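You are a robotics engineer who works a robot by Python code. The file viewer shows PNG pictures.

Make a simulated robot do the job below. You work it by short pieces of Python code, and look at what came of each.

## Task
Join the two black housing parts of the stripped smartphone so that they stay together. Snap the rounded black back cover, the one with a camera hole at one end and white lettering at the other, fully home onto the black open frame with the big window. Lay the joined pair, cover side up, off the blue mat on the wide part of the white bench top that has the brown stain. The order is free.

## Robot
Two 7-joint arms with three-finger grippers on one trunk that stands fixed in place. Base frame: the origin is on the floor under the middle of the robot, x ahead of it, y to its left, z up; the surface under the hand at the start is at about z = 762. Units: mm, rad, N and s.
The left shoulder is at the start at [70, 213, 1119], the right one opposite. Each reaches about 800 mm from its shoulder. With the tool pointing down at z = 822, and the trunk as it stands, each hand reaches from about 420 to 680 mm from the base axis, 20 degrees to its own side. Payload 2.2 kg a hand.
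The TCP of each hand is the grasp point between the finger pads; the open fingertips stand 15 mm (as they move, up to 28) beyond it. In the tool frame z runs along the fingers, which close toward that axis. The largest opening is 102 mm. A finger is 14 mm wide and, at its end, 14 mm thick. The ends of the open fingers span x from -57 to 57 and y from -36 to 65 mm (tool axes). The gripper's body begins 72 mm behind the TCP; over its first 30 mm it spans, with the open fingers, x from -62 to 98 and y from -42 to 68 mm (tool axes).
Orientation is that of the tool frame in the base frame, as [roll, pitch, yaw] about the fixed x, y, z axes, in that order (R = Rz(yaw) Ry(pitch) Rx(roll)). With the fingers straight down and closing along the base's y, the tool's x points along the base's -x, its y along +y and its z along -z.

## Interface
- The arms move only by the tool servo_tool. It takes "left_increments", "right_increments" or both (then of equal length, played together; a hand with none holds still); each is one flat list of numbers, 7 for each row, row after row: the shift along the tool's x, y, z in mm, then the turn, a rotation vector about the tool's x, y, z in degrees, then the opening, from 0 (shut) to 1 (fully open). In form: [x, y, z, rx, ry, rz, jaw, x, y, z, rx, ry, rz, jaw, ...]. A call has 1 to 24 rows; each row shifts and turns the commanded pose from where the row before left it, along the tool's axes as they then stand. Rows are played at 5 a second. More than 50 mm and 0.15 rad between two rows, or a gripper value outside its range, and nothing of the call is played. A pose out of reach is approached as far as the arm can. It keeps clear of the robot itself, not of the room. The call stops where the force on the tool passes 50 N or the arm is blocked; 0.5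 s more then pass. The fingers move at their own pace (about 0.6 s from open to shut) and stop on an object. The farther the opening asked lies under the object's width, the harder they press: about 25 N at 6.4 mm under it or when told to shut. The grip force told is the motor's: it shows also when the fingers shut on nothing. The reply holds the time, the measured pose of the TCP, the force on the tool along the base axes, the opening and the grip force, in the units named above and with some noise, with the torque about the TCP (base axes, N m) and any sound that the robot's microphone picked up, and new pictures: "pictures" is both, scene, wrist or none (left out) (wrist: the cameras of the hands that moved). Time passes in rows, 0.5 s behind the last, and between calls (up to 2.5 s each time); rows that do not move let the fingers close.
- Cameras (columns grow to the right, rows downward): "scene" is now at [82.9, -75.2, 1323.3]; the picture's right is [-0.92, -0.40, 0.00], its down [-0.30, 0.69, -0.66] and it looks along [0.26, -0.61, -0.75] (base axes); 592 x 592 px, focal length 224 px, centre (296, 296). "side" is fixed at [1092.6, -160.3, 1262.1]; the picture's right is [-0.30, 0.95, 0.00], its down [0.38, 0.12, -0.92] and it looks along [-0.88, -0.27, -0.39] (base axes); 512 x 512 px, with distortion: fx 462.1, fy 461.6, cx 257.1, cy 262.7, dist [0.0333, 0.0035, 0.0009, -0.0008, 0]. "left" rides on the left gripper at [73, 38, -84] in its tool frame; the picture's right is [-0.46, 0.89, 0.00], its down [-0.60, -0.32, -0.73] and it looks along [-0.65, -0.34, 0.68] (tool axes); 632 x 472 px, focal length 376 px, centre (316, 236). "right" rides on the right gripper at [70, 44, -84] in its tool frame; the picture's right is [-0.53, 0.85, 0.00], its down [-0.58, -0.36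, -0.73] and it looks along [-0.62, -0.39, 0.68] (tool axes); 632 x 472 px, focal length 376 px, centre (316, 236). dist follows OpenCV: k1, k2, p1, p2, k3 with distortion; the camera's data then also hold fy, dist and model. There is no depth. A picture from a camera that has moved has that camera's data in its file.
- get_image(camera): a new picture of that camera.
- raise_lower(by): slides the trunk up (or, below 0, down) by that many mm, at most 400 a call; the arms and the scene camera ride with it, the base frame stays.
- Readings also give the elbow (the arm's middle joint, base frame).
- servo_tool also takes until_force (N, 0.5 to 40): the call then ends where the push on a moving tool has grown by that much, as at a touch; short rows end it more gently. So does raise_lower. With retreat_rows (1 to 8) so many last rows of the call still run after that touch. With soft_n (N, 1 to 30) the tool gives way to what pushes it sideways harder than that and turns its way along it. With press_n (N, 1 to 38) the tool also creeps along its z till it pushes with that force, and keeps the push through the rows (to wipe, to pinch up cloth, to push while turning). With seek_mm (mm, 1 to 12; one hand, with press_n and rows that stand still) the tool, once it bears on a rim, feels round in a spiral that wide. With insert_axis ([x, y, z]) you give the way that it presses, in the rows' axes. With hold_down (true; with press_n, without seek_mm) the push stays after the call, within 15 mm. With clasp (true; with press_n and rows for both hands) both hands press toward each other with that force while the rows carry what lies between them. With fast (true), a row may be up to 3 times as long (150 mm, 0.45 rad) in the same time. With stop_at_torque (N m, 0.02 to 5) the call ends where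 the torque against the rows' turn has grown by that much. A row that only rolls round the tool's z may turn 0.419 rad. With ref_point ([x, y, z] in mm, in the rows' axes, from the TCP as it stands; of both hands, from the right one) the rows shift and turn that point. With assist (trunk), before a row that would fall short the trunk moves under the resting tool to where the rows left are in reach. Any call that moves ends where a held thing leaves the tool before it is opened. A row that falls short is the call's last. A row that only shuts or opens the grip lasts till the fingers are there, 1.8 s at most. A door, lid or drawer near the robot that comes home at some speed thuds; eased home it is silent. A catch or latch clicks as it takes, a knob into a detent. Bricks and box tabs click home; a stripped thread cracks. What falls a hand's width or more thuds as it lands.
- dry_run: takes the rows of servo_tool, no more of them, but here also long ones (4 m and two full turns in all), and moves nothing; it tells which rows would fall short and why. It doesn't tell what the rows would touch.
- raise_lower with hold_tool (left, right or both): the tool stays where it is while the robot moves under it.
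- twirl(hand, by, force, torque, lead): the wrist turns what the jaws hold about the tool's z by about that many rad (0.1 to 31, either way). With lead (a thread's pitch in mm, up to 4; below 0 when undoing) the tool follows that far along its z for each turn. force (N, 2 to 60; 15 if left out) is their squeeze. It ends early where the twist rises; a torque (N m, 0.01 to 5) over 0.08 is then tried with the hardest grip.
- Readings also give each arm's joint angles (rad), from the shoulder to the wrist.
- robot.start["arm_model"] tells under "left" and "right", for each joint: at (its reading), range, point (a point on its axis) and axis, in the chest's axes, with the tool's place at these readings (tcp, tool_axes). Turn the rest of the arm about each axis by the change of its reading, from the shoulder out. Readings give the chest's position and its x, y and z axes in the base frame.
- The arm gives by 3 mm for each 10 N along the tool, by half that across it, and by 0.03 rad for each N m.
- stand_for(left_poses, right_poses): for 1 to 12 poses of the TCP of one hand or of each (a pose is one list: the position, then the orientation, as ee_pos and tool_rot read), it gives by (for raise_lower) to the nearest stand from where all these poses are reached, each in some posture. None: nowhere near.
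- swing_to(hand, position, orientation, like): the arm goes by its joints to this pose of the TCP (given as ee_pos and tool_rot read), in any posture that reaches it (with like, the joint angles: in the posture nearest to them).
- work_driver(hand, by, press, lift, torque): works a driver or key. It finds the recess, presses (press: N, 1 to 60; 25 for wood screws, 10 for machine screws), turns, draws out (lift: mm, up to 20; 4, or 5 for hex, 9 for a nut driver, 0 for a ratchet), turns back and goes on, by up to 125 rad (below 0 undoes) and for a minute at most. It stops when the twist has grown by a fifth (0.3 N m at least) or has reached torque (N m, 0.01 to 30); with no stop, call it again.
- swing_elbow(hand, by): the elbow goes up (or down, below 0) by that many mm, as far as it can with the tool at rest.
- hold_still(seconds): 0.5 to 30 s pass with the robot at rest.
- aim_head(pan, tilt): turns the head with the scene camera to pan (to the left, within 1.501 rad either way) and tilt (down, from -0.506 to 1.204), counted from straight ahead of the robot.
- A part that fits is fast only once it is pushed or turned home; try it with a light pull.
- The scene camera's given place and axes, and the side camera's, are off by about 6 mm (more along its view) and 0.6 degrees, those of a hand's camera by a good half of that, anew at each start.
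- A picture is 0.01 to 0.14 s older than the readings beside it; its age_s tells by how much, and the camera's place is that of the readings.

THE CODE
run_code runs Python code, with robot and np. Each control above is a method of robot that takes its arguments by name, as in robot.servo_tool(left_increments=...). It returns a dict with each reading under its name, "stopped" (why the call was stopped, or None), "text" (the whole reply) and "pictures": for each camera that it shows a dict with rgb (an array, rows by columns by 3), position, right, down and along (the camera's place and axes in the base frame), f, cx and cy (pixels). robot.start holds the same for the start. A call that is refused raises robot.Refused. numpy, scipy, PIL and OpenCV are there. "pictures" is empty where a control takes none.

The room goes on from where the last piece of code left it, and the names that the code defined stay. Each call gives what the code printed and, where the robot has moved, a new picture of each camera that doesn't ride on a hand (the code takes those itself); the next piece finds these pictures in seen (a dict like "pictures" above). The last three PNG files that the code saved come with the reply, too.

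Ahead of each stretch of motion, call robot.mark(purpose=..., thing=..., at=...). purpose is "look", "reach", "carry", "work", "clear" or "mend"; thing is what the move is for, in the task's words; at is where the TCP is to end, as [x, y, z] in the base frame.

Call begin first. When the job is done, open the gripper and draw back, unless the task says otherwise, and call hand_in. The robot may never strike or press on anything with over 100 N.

Request:
begin()

```text
The code runs in /workdir/runs/start0.
time: 0.0
left_ee_pos: [406.3, -70.8, 1049.8]
left_tool_rot: [3.14, -0.001, -3.141]
left_ft_force: [-0.4, -0.3, 0.6]
left_moment: [-0.01, 0.01, 0.0]
left_finger_gap: 100.0
left_grip_force: 0.0
left_joint angles: [1.778, 0.03, -1.332, 1.496, -1.375, 1.826, -1.625]
left_elbow: [364.6, 193.5, 1188.3]
right_ee_pos: [377.9, -426.4, 976.1]
right_tool_rot: [3.141, -0.001, 3.141]
right_ft_force: [-0.1, 0.1, -0.2]
right_moment: [0.01, -0.02, -0.02]
right_finger_gap: 99.7
right_grip_force: 0.0
right_joint angles: [-0.12, 1.827, 0.166, 1.922, 1.822, -1.522, 0.382]
right_elbow: [108.2, -503.9, 1196.6]
trunk travel left (down, up): [-656.0, 284.0]
chest position: [0.6, -0.1, 1118.6]
chest axes: [[1.0, 0.0002, 0.0], [-0.0002, 1.0, 0.0], [0.0, 0.0, 1.0]]
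head pan, tilt: [-1.159, 0.85]
at 0 s; pictures: scene, side
```

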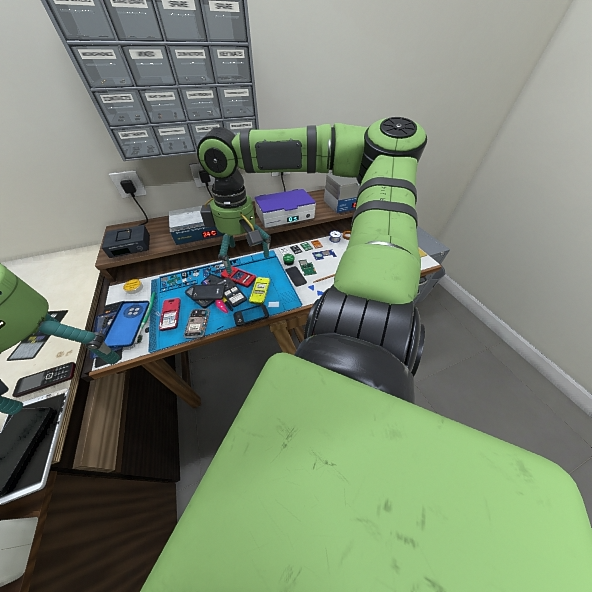

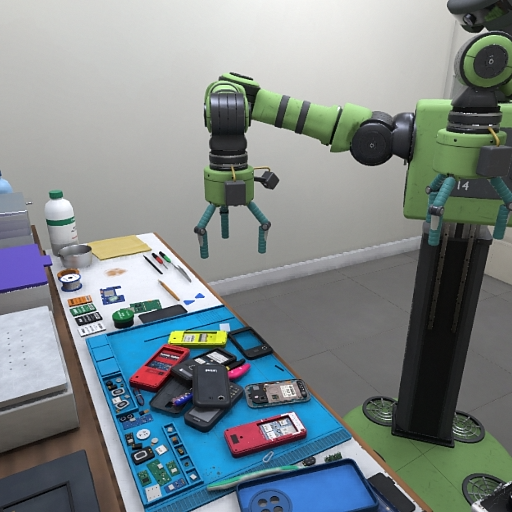

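```python
from PIL import Image
import cv2, json
print(robot.start.keys())
P={}
for c in ['scene','side','left','right']:
    r=robot.get_image(camera=c)
    p=r['pictures'][c]; P[c]=p
    print(c,{k:v for k,v in p.items() if k!='rgb'})
def crop(p,box,s,name):
    im=Image.fromarray(p['rgb']).crop(box)
    im=im.resize((im.width*s,im.height*s),Image.LANCZOS); im.save(name)
crop(P['side'],(40,220,380,512),4,'a.png')
crop(P['scene'],(130,220,360,360),6,'b.png')
crop(P['right'],(0,0,632,472),2,'c.png')
print(robot.start['arm_model'])
```

```text
dict_keys(['stopped', 'text', 'time', 'left_ee_pos', 'left_tool_rot', 'left_ft_force', 'left_moment', 'left_finger_gap', 'left_grip_force', 'left_joint angles', 'left_elbow', 'right_ee_pos', 'right_tool_rot', 'right_ft_force', 'right_moment', 'right_finger_gap', 'right_grip_force', 'right_joint angles', 'right_elbow', 'trunk travel left (down, up)', 'chest position', 'chest axes', 'head pan, tilt', 'pictures', 'arm_model'])
scene {'position': array([  82.9,  -75.2, 1323.3]), 'right': array([-0.9163, -0.4004,  0.    ]), 'down': array([-0.3006,  0.688 , -0.6605]), 'along': array([ 0.2644, -0.6052, -0.7509]), 'f': 224.1, 'cx': 296.0, 'cy': 296.0, 'age_s': 0.019}
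side {'position': array([1092.6, -160.3, 1262.1]), 'right': array([-0.2972,  0.9548,  0.    ]), 'down': array([ 0.375 ,  0.1167, -0.9196]), 'along': array([-0.8781, -0.2733, -0.3928]), 'f': 462.1, 'cx': 257.1, 'cy': 262.7, 'fy': 461.6, 'dist': array([ 0.0333,  0.0035,  0.0009, -0.0008,  0.    ]), 'model': 'radial', 'age_s': 0.079}
left {'position': array([ 333.4,  -33.9, 1133.4]), 'right': array([ 4.648e-01,  8.854e-01, -5.000e-04]), 'down': array([ 0.6046, -0.317 ,  0.7308]), 'along': array([ 0.6469, -0.3399, -0.6827]), 'f': 376.4, 'cx': 316.0, 'cy': 236.0, 'age_s': 0.013}
right {'position': array([ 307.2, -382.1, 1061. ]), 'right': array([0.5336, 0.8457, 0.0009]), 'down': array([ 0.5754, -0.3638,  0.7326]), 'along': array([ 0.6198, -0.3905, -0.6807]), 'f': 376.4, 'cx': 316.0, 'cy': 236.0, 'age_s': 0.044}
{'left': {'at': [1.77849, 0.02967, -1.33134, 1.49557, -1.37567, 1.82631, -1.62508], 'range': [[-1.15192, 2.96706], [-0.40143, 2.56563], [-2.56563, 2.56563], [0.03491, 2.51327], [-2.86234, 2.86234], [-2.00713, 2.00713], [-3.00197, 3.00197]], 'point': [[70.0, 146.2, 0.0], [70.0, 213.3, 0.0], [158.5, 215.9, 18.6], [364.4, 194.3, 69.0], [397.2, 111.2, 96.9], [407.2, -71.7, 144.8], [407.2, -71.7, 89.8]], 'axis': [[0.0, -1.0, 0.0], [-0.2062, 0.0, 0.9785], [-0.9781, -0.0296, -0.2061], [0.2072, -0.237, -0.9492], [-0.0528, 0.9661, -0.2528], [0.9985, 0.0545, 0.0], [0.0, 0.0001, 1.0]], 'slides': [False, False, False, False, False, False, False], 'tcp': [407.2, -71.7, -68.7], 'tool_axes': [[-1.0, -0.0004, 0.0], [-0.0004, 1.0, -0.0001], [0.0, -0.0001, -1.0]]}, 'right': {'at': [-0.12095, 1.82666, 0.1665, 1.92196, 1.82282, -1.52193, 0.3824], 'range': [[-1.15192, 2.96706], [-0.40143, 2.56563], [-2.56563, 2.56563], [0.03491, 2.51327], [-2.86234, 2.86234], [-2.00713, 2.00713], [-3.00197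, 3.00197]], 'point': [[70.0, -146.2, 0.0], [70.0, -213.3, 0.0], [72.8, -300.8, 22.7], [107.9, -503.9, 76.9], [201.2, -496.4, 79.8], [376.6, -425.9, 70.6], [376.7, -426.0, 15.6]], 'axis': [[0.0, -1.0, 0.0], [-0.9927, 0.0, 0.1206], [0.0305, -0.9674, 0.2513], [-0.0494, 0.2496, 0.9671], [0.9269, 0.3721, -0.0487], [0.3726, -0.928, 0.0006], [0.0003, -0.0005, -1.0]], 'slides': [False, False, False, False, False, False, False], 'tcp': [376.7, -426.1, -142.9], 'tool_axes': [[-1.0, 0.0006, -0.0003], [0.0006, 1.0, -0.0005], [0.0003, -0.0005, -1.0]]}}
at 0 s; pictures: a.png, b.png, c.png
```

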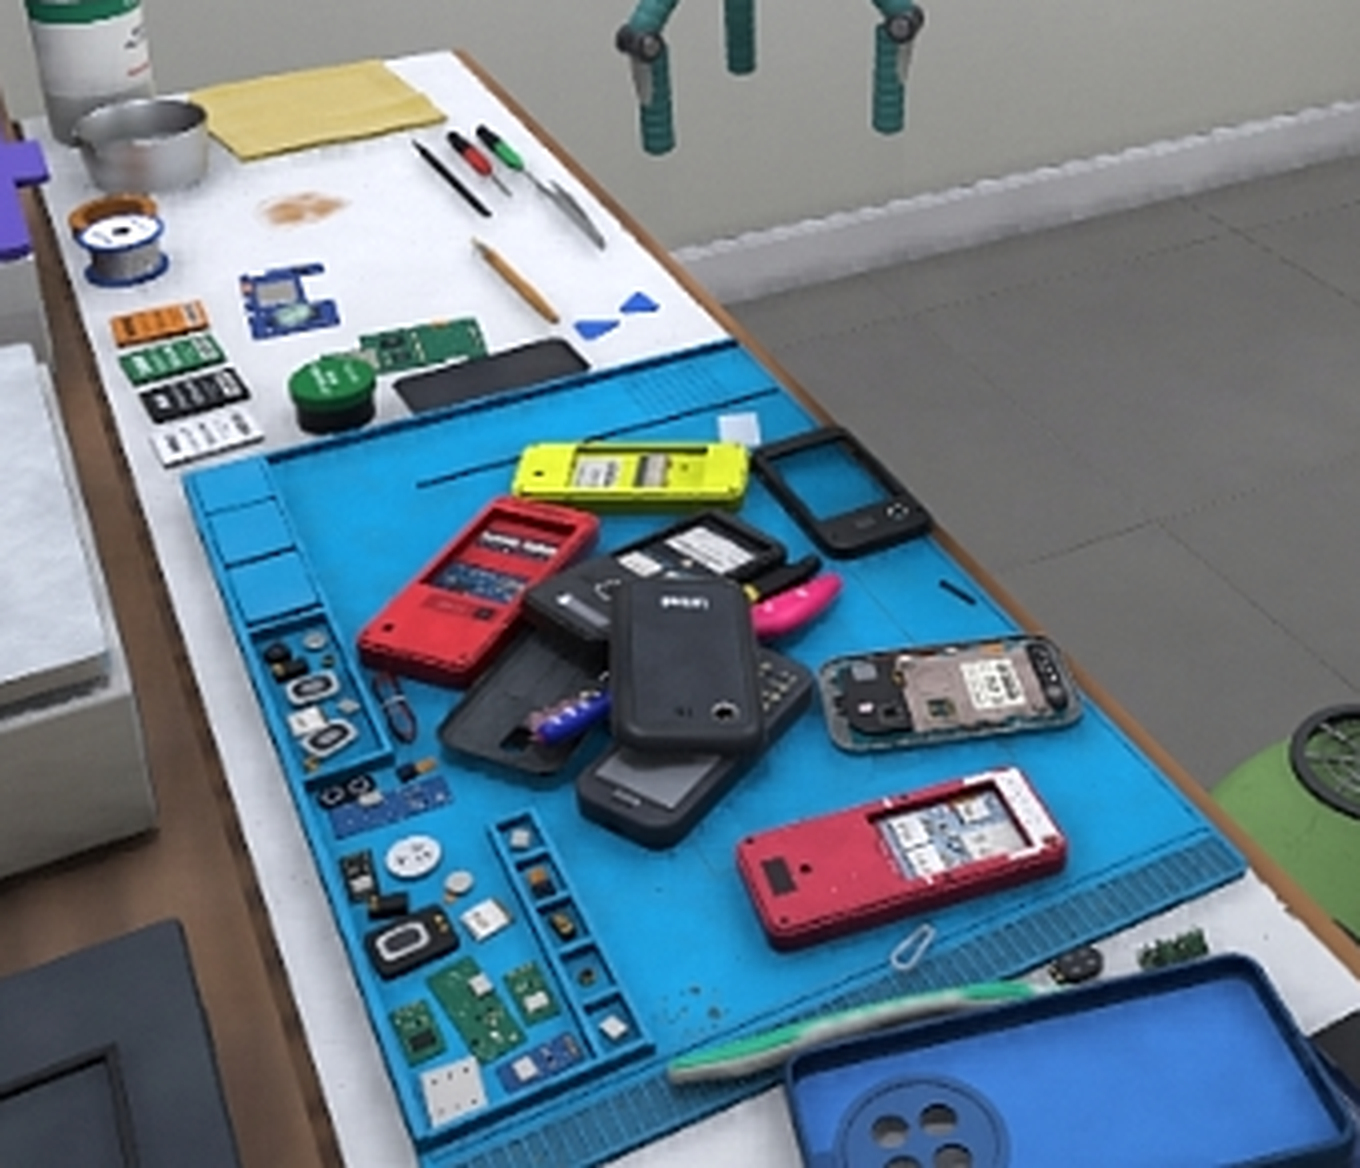

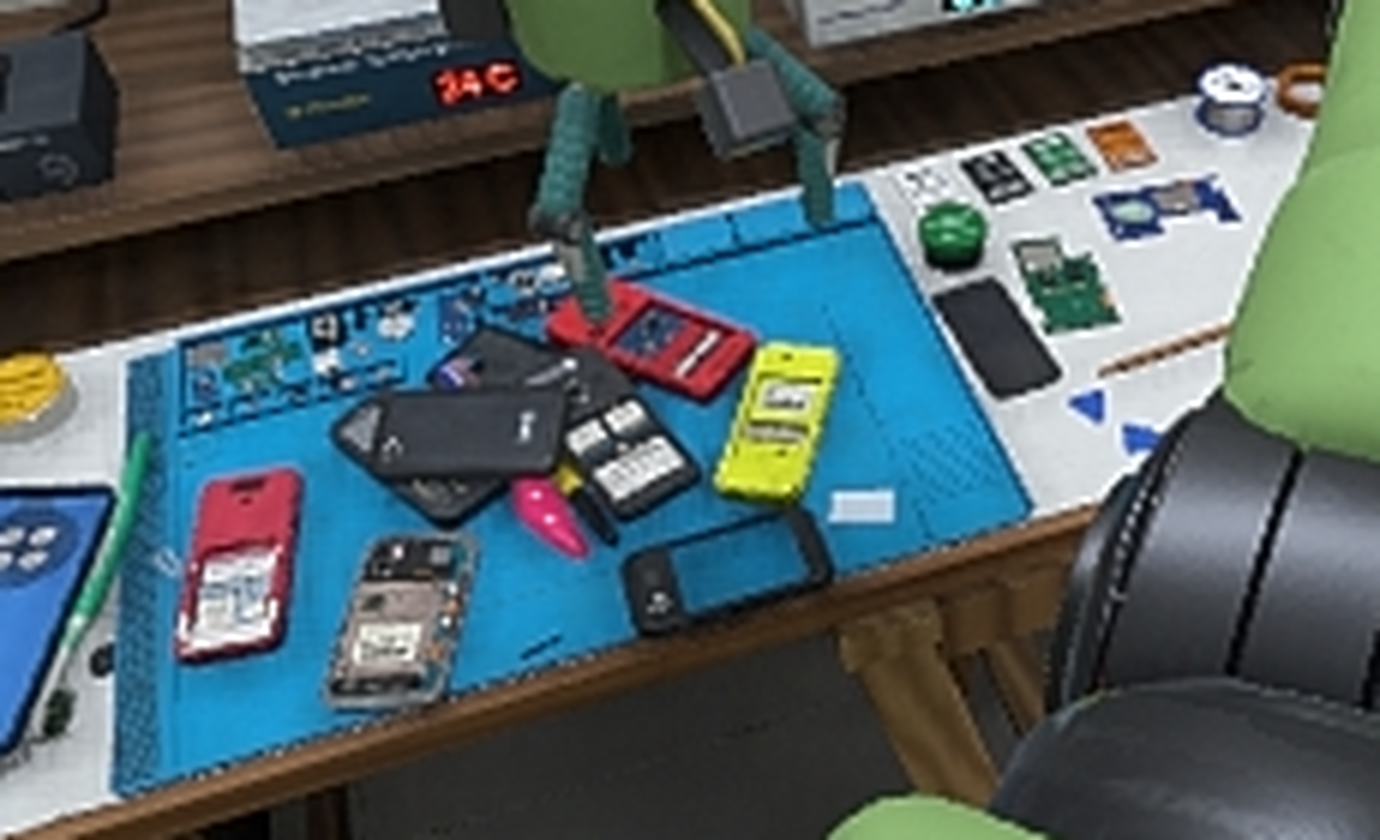

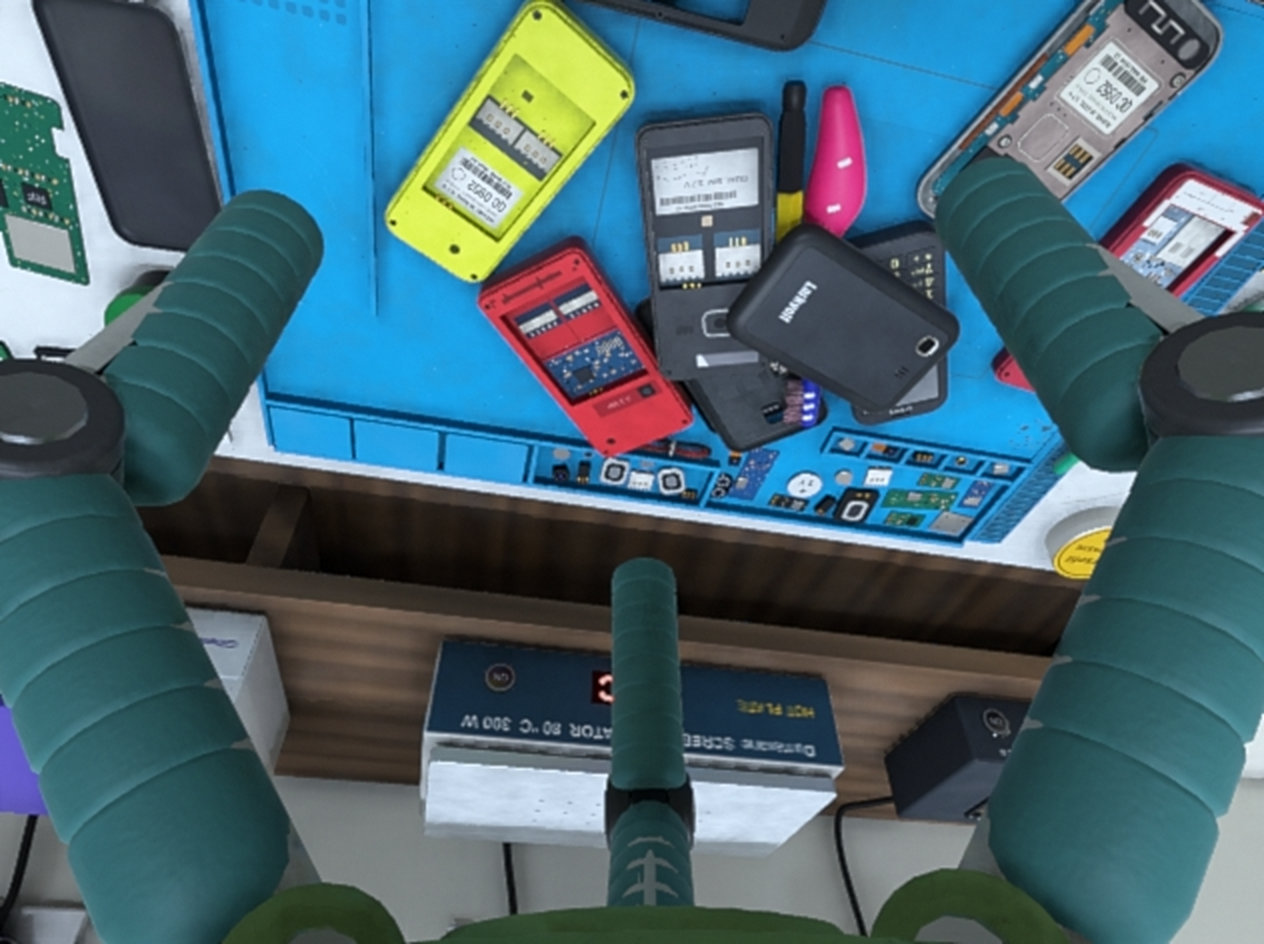

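```python
from scipy.spatial.transform import Rotation as Rot
def camR(p):
    R=np.array([p['right'],p['down'],p['along']],float)
    u,s,vt=np.linalg.svd(R); return u@vt
def proj(p,X):
    X=np.asarray(X,float); q=(X-p['position'])@camR(p).T
    x=q[...,0]/q[...,2]; y=q[...,1]/q[...,2]
    if 'dist' in p:
        k1,k2,p1,p2,k3=p['dist']; r2=x*x+y*y; f=1+k1*r2+k2*r2**2+k3*r2**3
        x,y=x*f+2*p1*x*y+p2*(r2+2*x*x), y*f+p1*(r2+2*y*y)+2*p2*x*y
    return np.stack([p['cx']+p['f']*x,p['cy']+p.get('fy',p['f'])*y],-1)
def ray(p,uv):
    K=np.array([[p['f'],0,p['cx']],[0,p.get('fy',p['f']),p['cy']],[0,0,1]])
    xy=cv2.undistortPoints(np.array([[uv]],float),K,np.array(p.get('dist',np.zeros(5)),float))[0,0]
    d=camR(p).T@np.array([xy[0],xy[1],1]); return d/np.linalg.norm(d)
def onz(p,uv,z):
    d=ray(p,uv); o=np.array(p['position']); return o+d*(z-o[2])/d[2]
def tri(obs):
    A=np.zeros((3,3));b=np.zeros(3)
    for p,uv in obs:
        d=ray(p,uv);M=np.eye(3)-np.outer(d,d);A+=M;b+=M@p['position']
    X=np.linalg.solve(A,b)
    return X.round(1),[np.round(proj(p,X)-uv,1) for p,uv in obs]
def avgimg(c,n=8):
    ims=[]
    for i in range(n):
        r=robot.get_image(camera=c); p=r['pictures'][c]; ims.append(p['rgb'].astype(float))
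    p=dict(p); p['rgb']=np.mean(ims,0).round().astype(np.uint8); p['f32']=np.mean(ims,0); return p
def ortho(p,x0,x1,y0,y1,z,s,name=None,grid=20,gamma=1.0):
    # picture right = +x, up = +y
    xs=np.arange(x0,x1,1/s); ys=np.arange(y1,y0,-1/s)
    X,Y=np.meshgrid(xs,ys); uv=proj(p,np.stack([X,Y,np.full_like(X,z)],-1)).astype(np.float32)
    im=cv2.remap(p['rgb'],uv[...,0]-0.5,uv[...,1]-0.5,cv2.INTER_CUBIC)
    im=(255*(im/255.)**gamma).astype(np.uint8)
    if grid:
        ov=im.copy()
        for x in np.arange(np.ceil(x0/grid)*grid,x1,grid):
            c=int((x-x0)*s); cv2.line(ov,(c,0),(c,im.shape[0]),(255,255,0),1); cv2.putText(im,str(int(x)),(c+2,12),0,0.4,(255,0,0),1);cv2.putText(ov,str(int(x)),(c+2,12),0,0.4,(255,0,0),1)
        for y in np.arange(np.ceil(y0/grid)*grid,y1,grid):
            r=int((y1-y)*s); cv2.line(ov,(0,r),(im.shape[1],r),(255,255,0),1); cv2.putText(im,str(int(y)),(2,r-2),0,0.4,(255,0,0),1);cv2.putText(ov,str(int(y)),(2,r-2),0,0.4,(255,0,0),1)
        im=cv2.addWeighted(im,0.7,ov,0.3,0)
    if name: Image.fromarray(im).save(name)
    return im
def cropg(p,box,s,name,gamma=0.6):
    a=(255*(p.get('f32',p['rgb'])/255.)**gamma).astype(np.uint8)
    im=Image.fromarray(a).crop(box)
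    im=im.resize((im.width*s,im.height*s),Image.BICUBIC); im.save(name)
for c in ['scene','side','right']: P[c]=avgimg(c,6)
cropg(P['side'],(180,315,290,425),10,'a.png')
cropg(P['right'],(280,0,500,230),5,'b.png')
cropg(P['scene'],(180,270,280,335),12,'c.png')
```

```text
at 0 s; pictures: a.png, b.png, c.png
```

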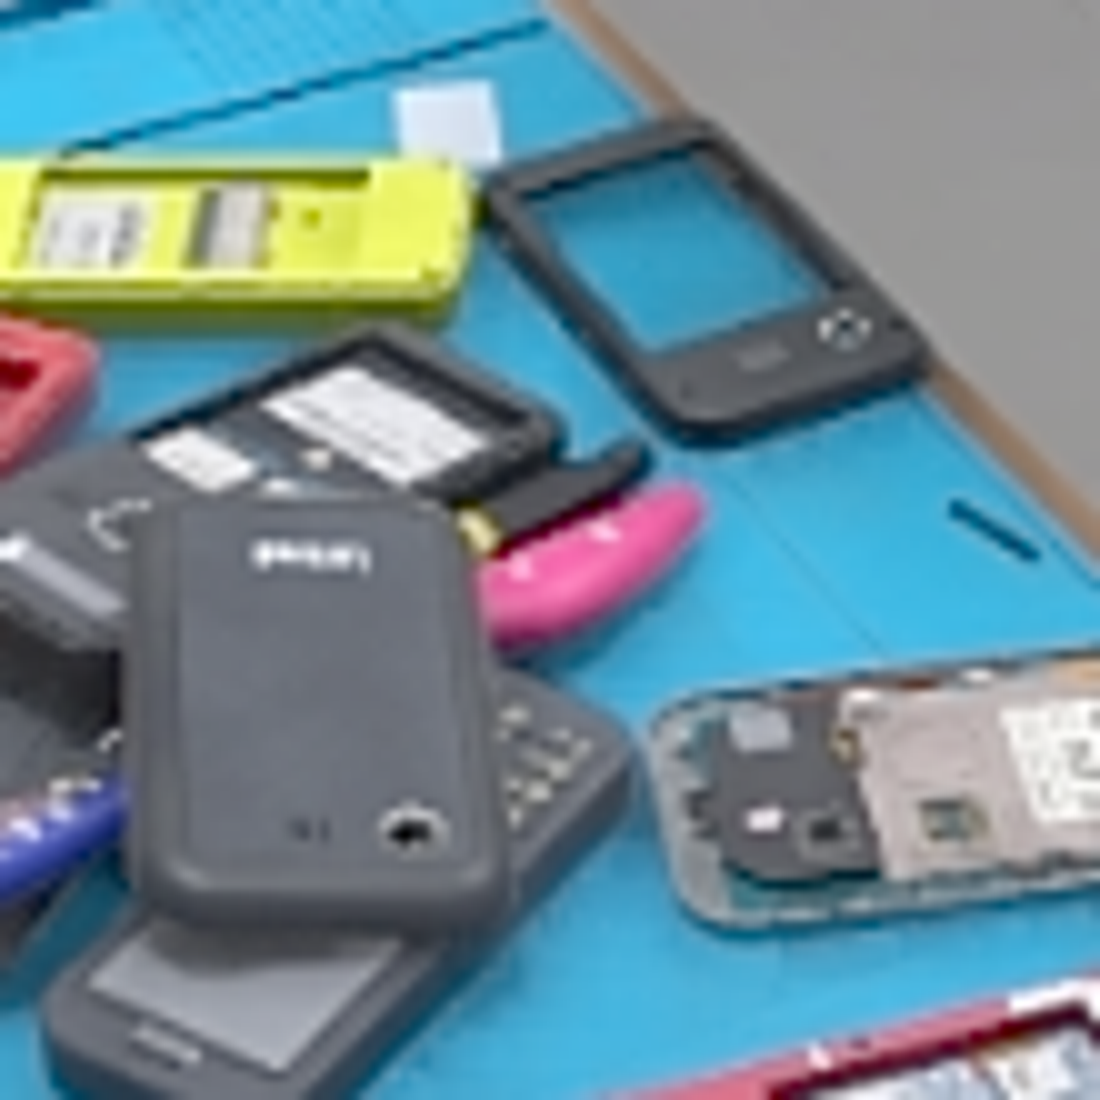

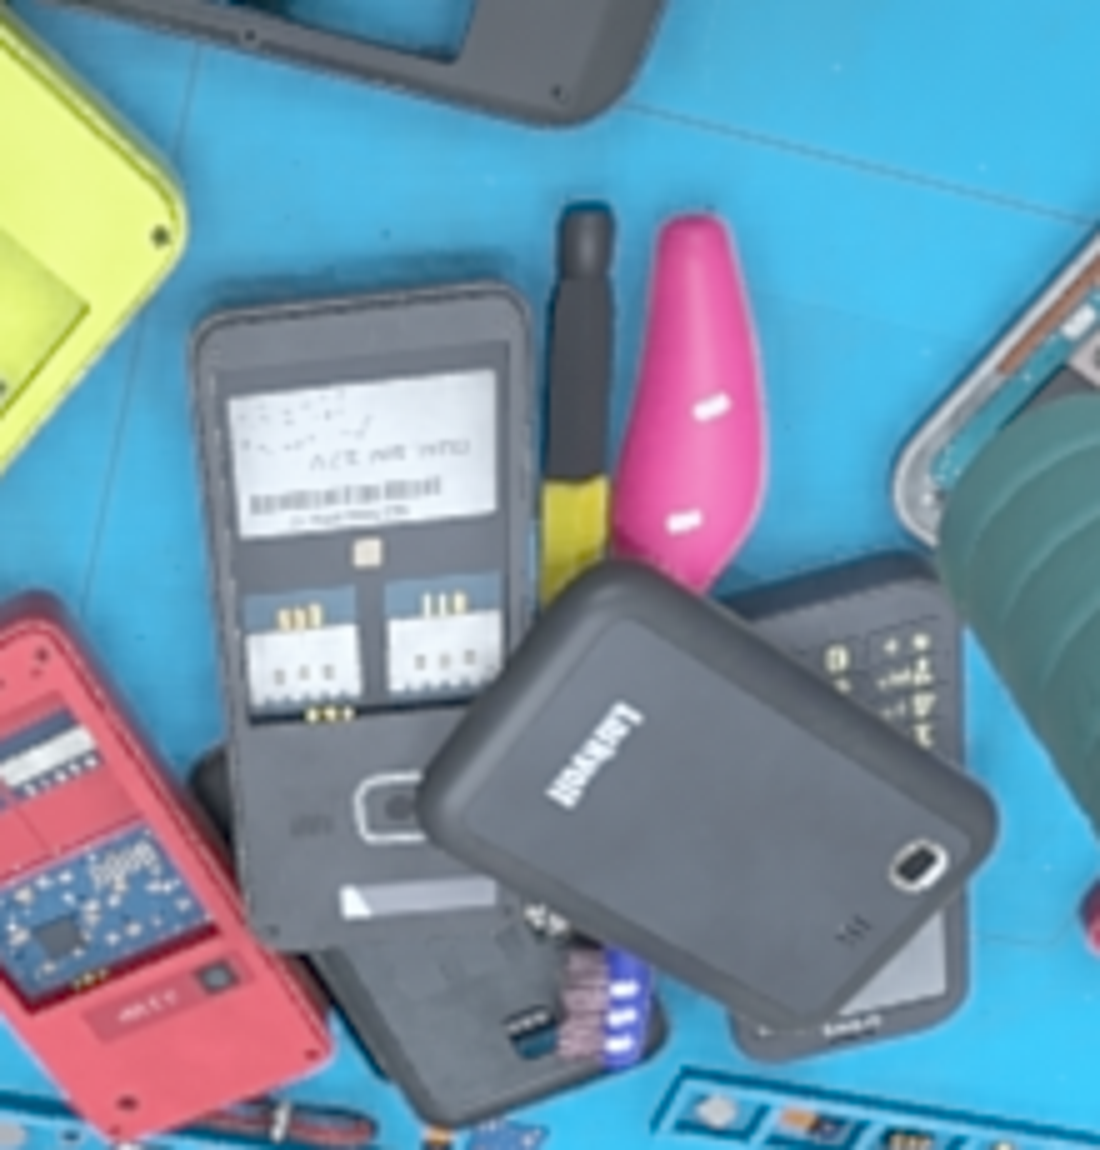

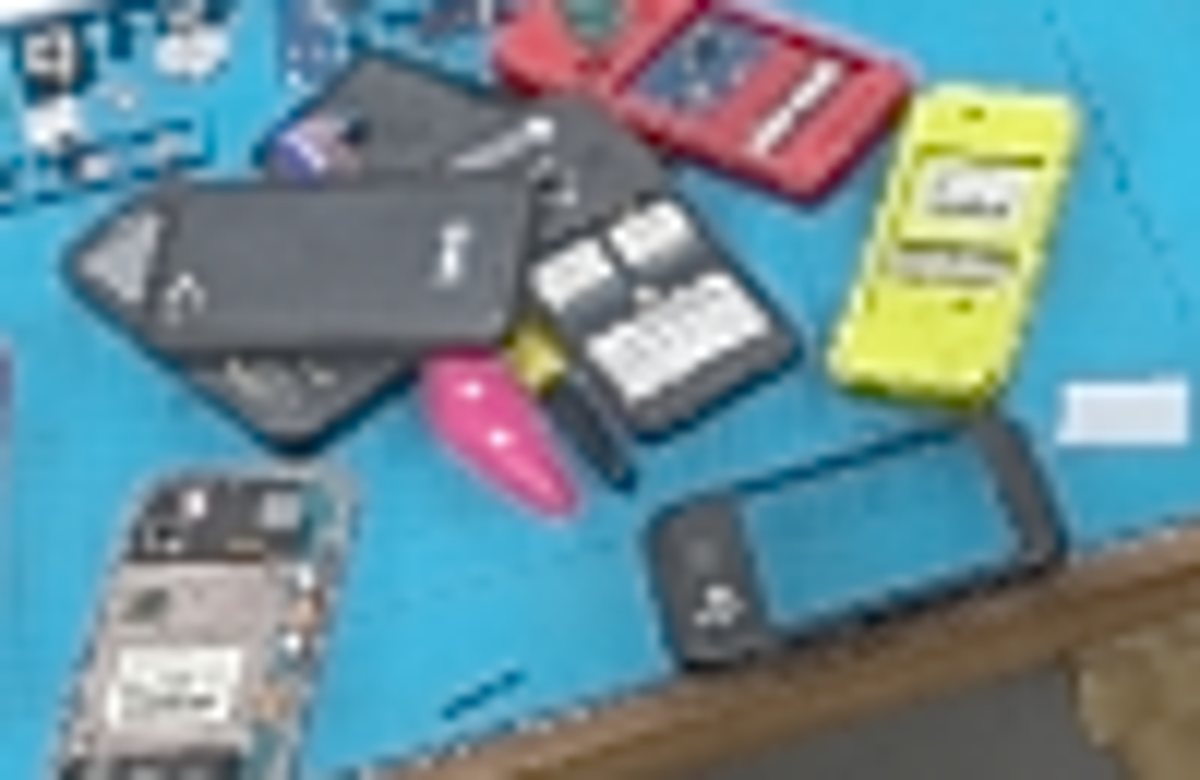

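```python
S=lambda u,v:(P['side'],np.array([180+u/10,315+v/10]))
Rr=lambda u,v:(P['right'],np.array([280+u/5,v/5]))
C=lambda u,v:(P['scene'],np.array([180+u/12,270+v/12]))
F={'camhole':[S(411,830),Rr(918,864),C(182,298)],
'logo':[S(311,556),Rr(595,755),C(452,253)],
'pink1':[S(606,531),Rr(711,407),C(499,437)],
'pink2':[S(521,570),Rr(684,521),C(472,389)],
'chip':[S(319,458),Rr(367,552),C(648,296)],
'framescrew':[S(686,390),Rr(558,92)],
'wincorner':[S(645,357),Rr(457,62),C(737,497)],
'framecam':[S(844,326),C(716,606)],
'yellowscrew':[S(431,275),Rr(161,236)],
'spk':[S(308,829),Rr(853,930)]}
for k,v in F.items():
    print(k,tri(v), tri(v[:2])[0])
ortho(P['right'],240,560,-540,-290,790,4,'a.png',gamma=0.6)
ortho(P['side'],-100,600,-800,-200,762,2,'b.png',grid=50,gamma=0.8)
ortho(P['scene'],-100,600,-800,-200,762,2,'c.png',grid=50,gamma=0.8)
```

```text
camhole (array([ 561.2, -381.6,  789.8]), [array([1.2, 0.8]), array([1.9, 5.2]), array([1.6, 0.5])]) [ 557.4 -383.2  787.4]
logo (array([ 504.8, -421.6,  792.6]), [array([1.1, 0.5]), array([1.3, 4.5]), array([1.1, 0.3])]) [ 502.  -422.8  790.8]
pink1 (array([ 465.4, -383.1,  778.7]), [array([1.2, 0.4]), array([1.7, 5.1]), array([1.3, 0.2])]) [ 462.4 -384.6  776.9]
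pink2 (array([ 480.9, -393.3,  779.2]), [array([1.1, 0.5]), array([2. , 4.9]), array([1.4, 0.2])]) [ 477.7 -394.8  777.3]
chip (array([ 458.7, -439.7,  777.7]), [array([1. , 0.3]), array([1.4, 4.7]), array([1.1, 0.3])]) [ 456.1 -441.   775.8]
framescrew (array([ 411. , -386.7,  772.1]), [array([1.1, 0.1]), array([-2.2,  2.4])]) [ 411.  -386.7  772.1]
wincorner (array([ 403.3, -396.1,  771.7]), [array([1.7, 0.5]), array([1. , 5.9]), array([ 1.2, -0.2])]) [ 400.8 -397.6  770.4]
framecam (array([ 390.2, -362.8,  776.4]), [array([0.9, 0.6]), array([ 0.3, -0.6])]) [ 390.2 -362.8  776.4]
yellowscrew (array([ 396.1, -442.8,  776.7]), [array([1. , 0.3]), array([-1.8,  2.2])]) [ 396.1 -442.8  776.7]
spk (array([ 564.3, -397.6,  789.5]), [array([1.1, 0.3]), array([-1.5,  1.3])]) [ 564.3 -397.6  789.5]
at 0 s; pictures: a.png, b.png, c.png
```

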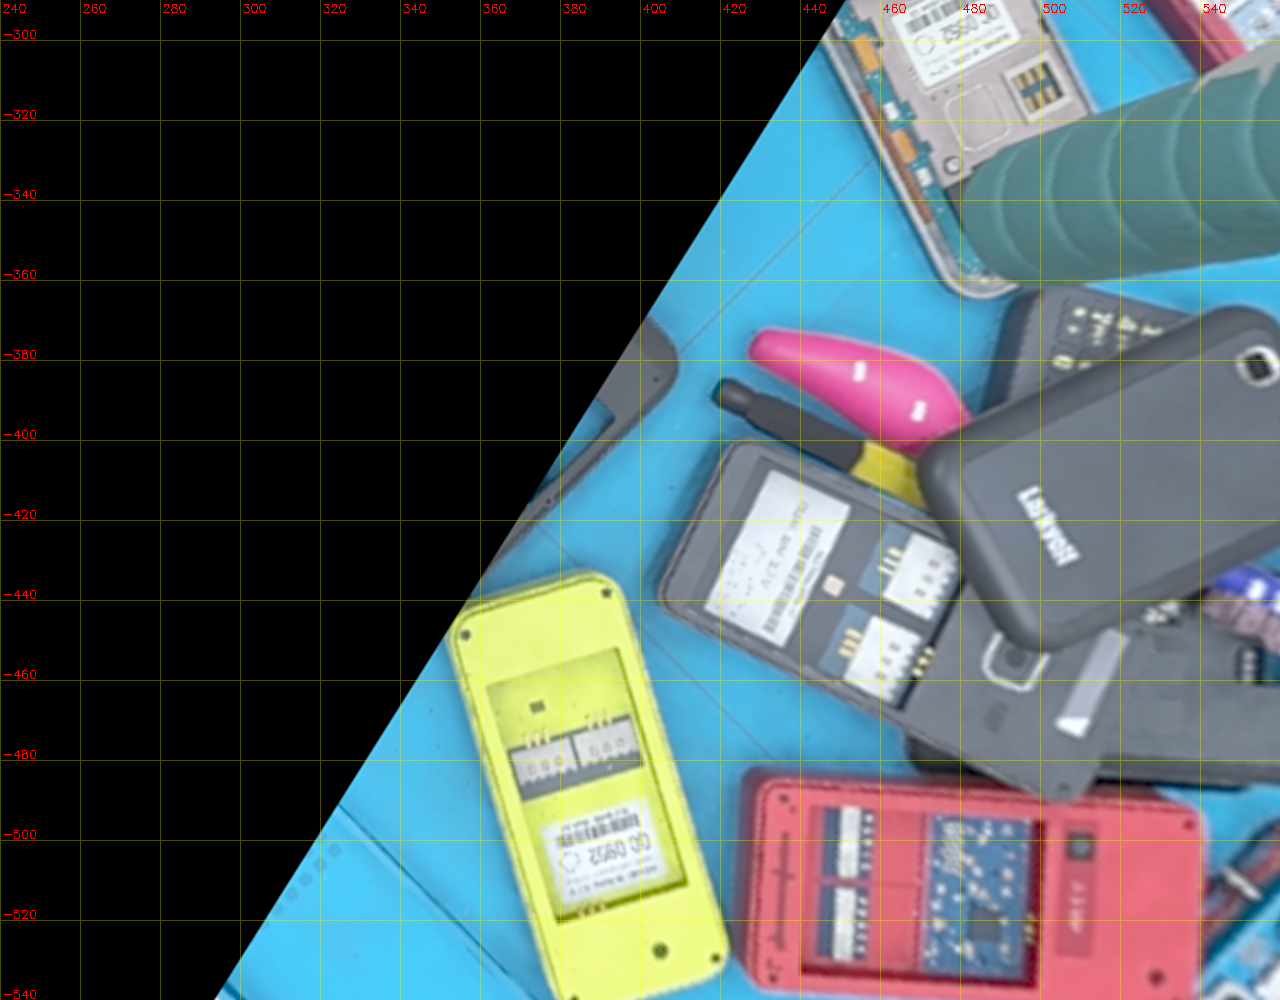

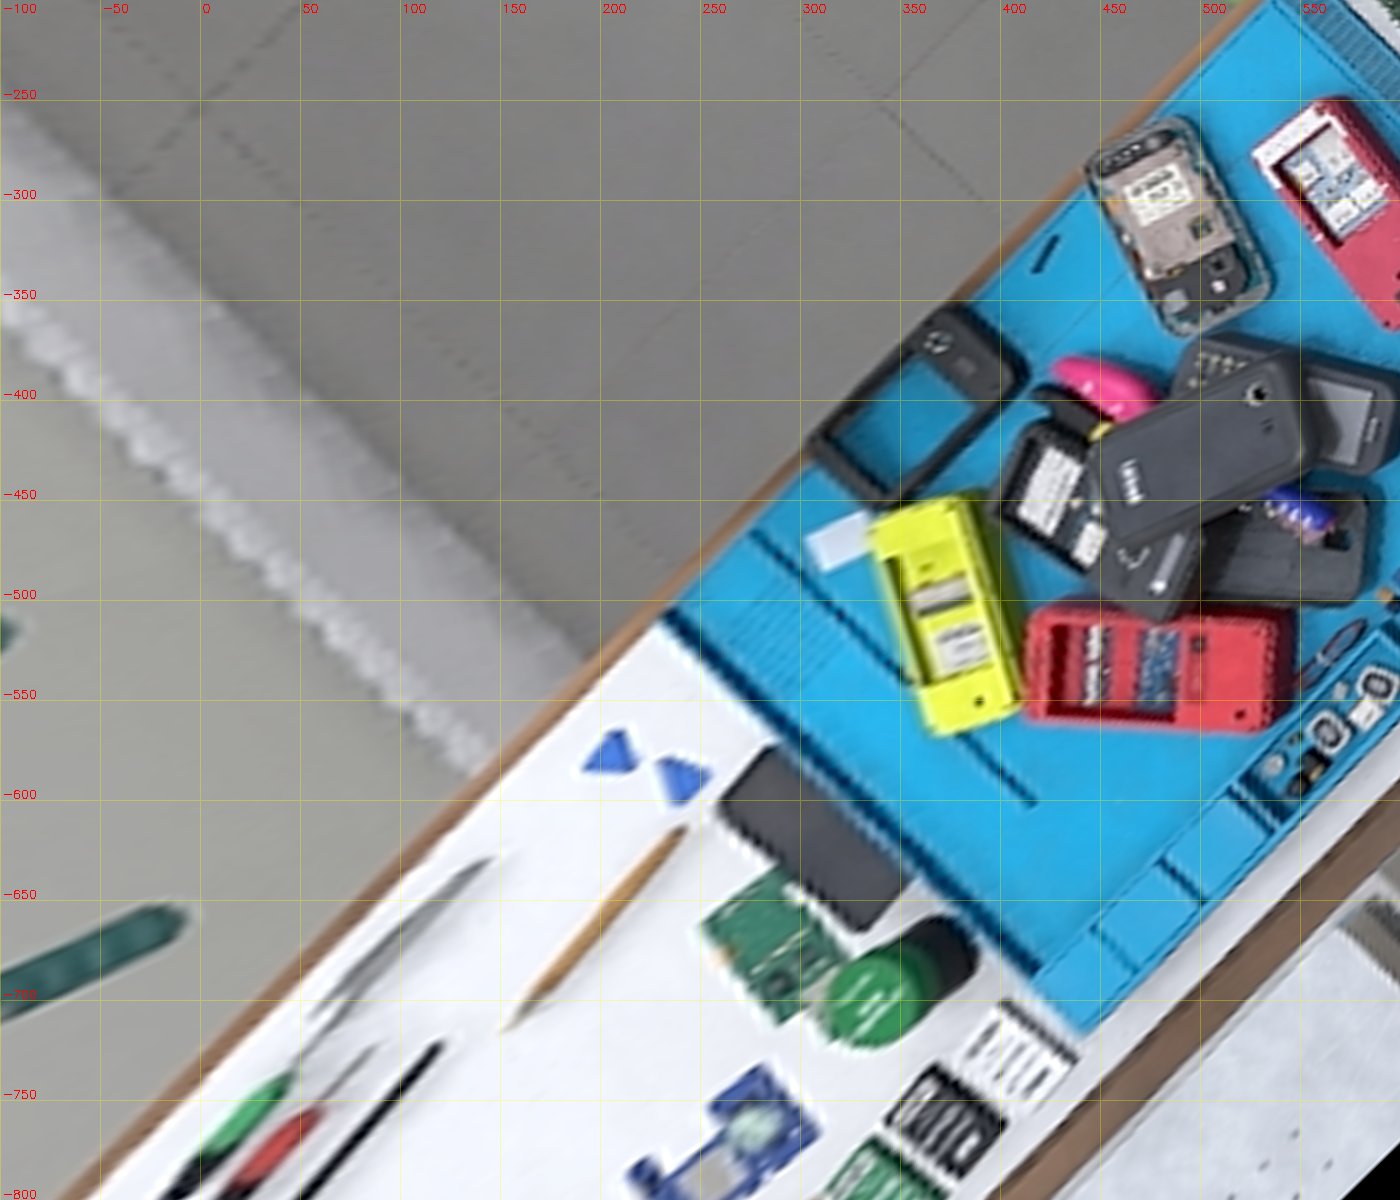

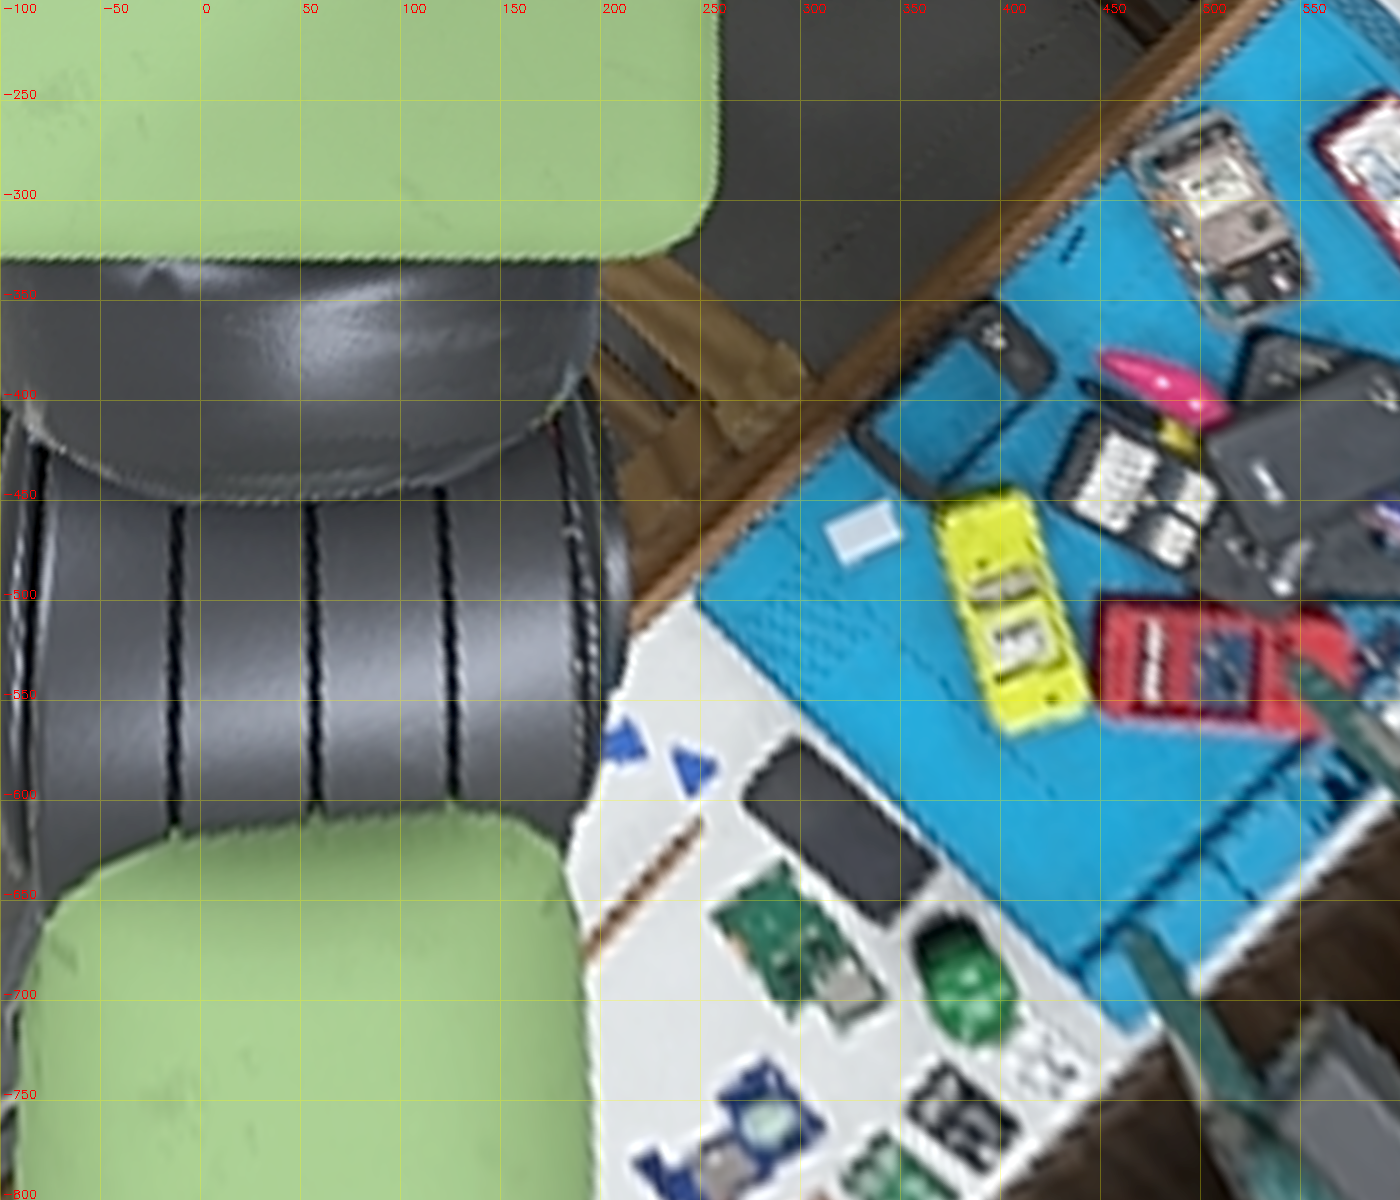

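```python
ortho(P['side'],-150,450,-1100,-500,762,2,'a.png',grid=50,gamma=1.3)
cropg(P['side'],(170,150,300,280),8,'b.png',gamma=0.9)
crop(P['left'],(0,0,632,472),2,'c.png')
```

```text
at 0 s; pictures: a.png, b.png, c.png
```

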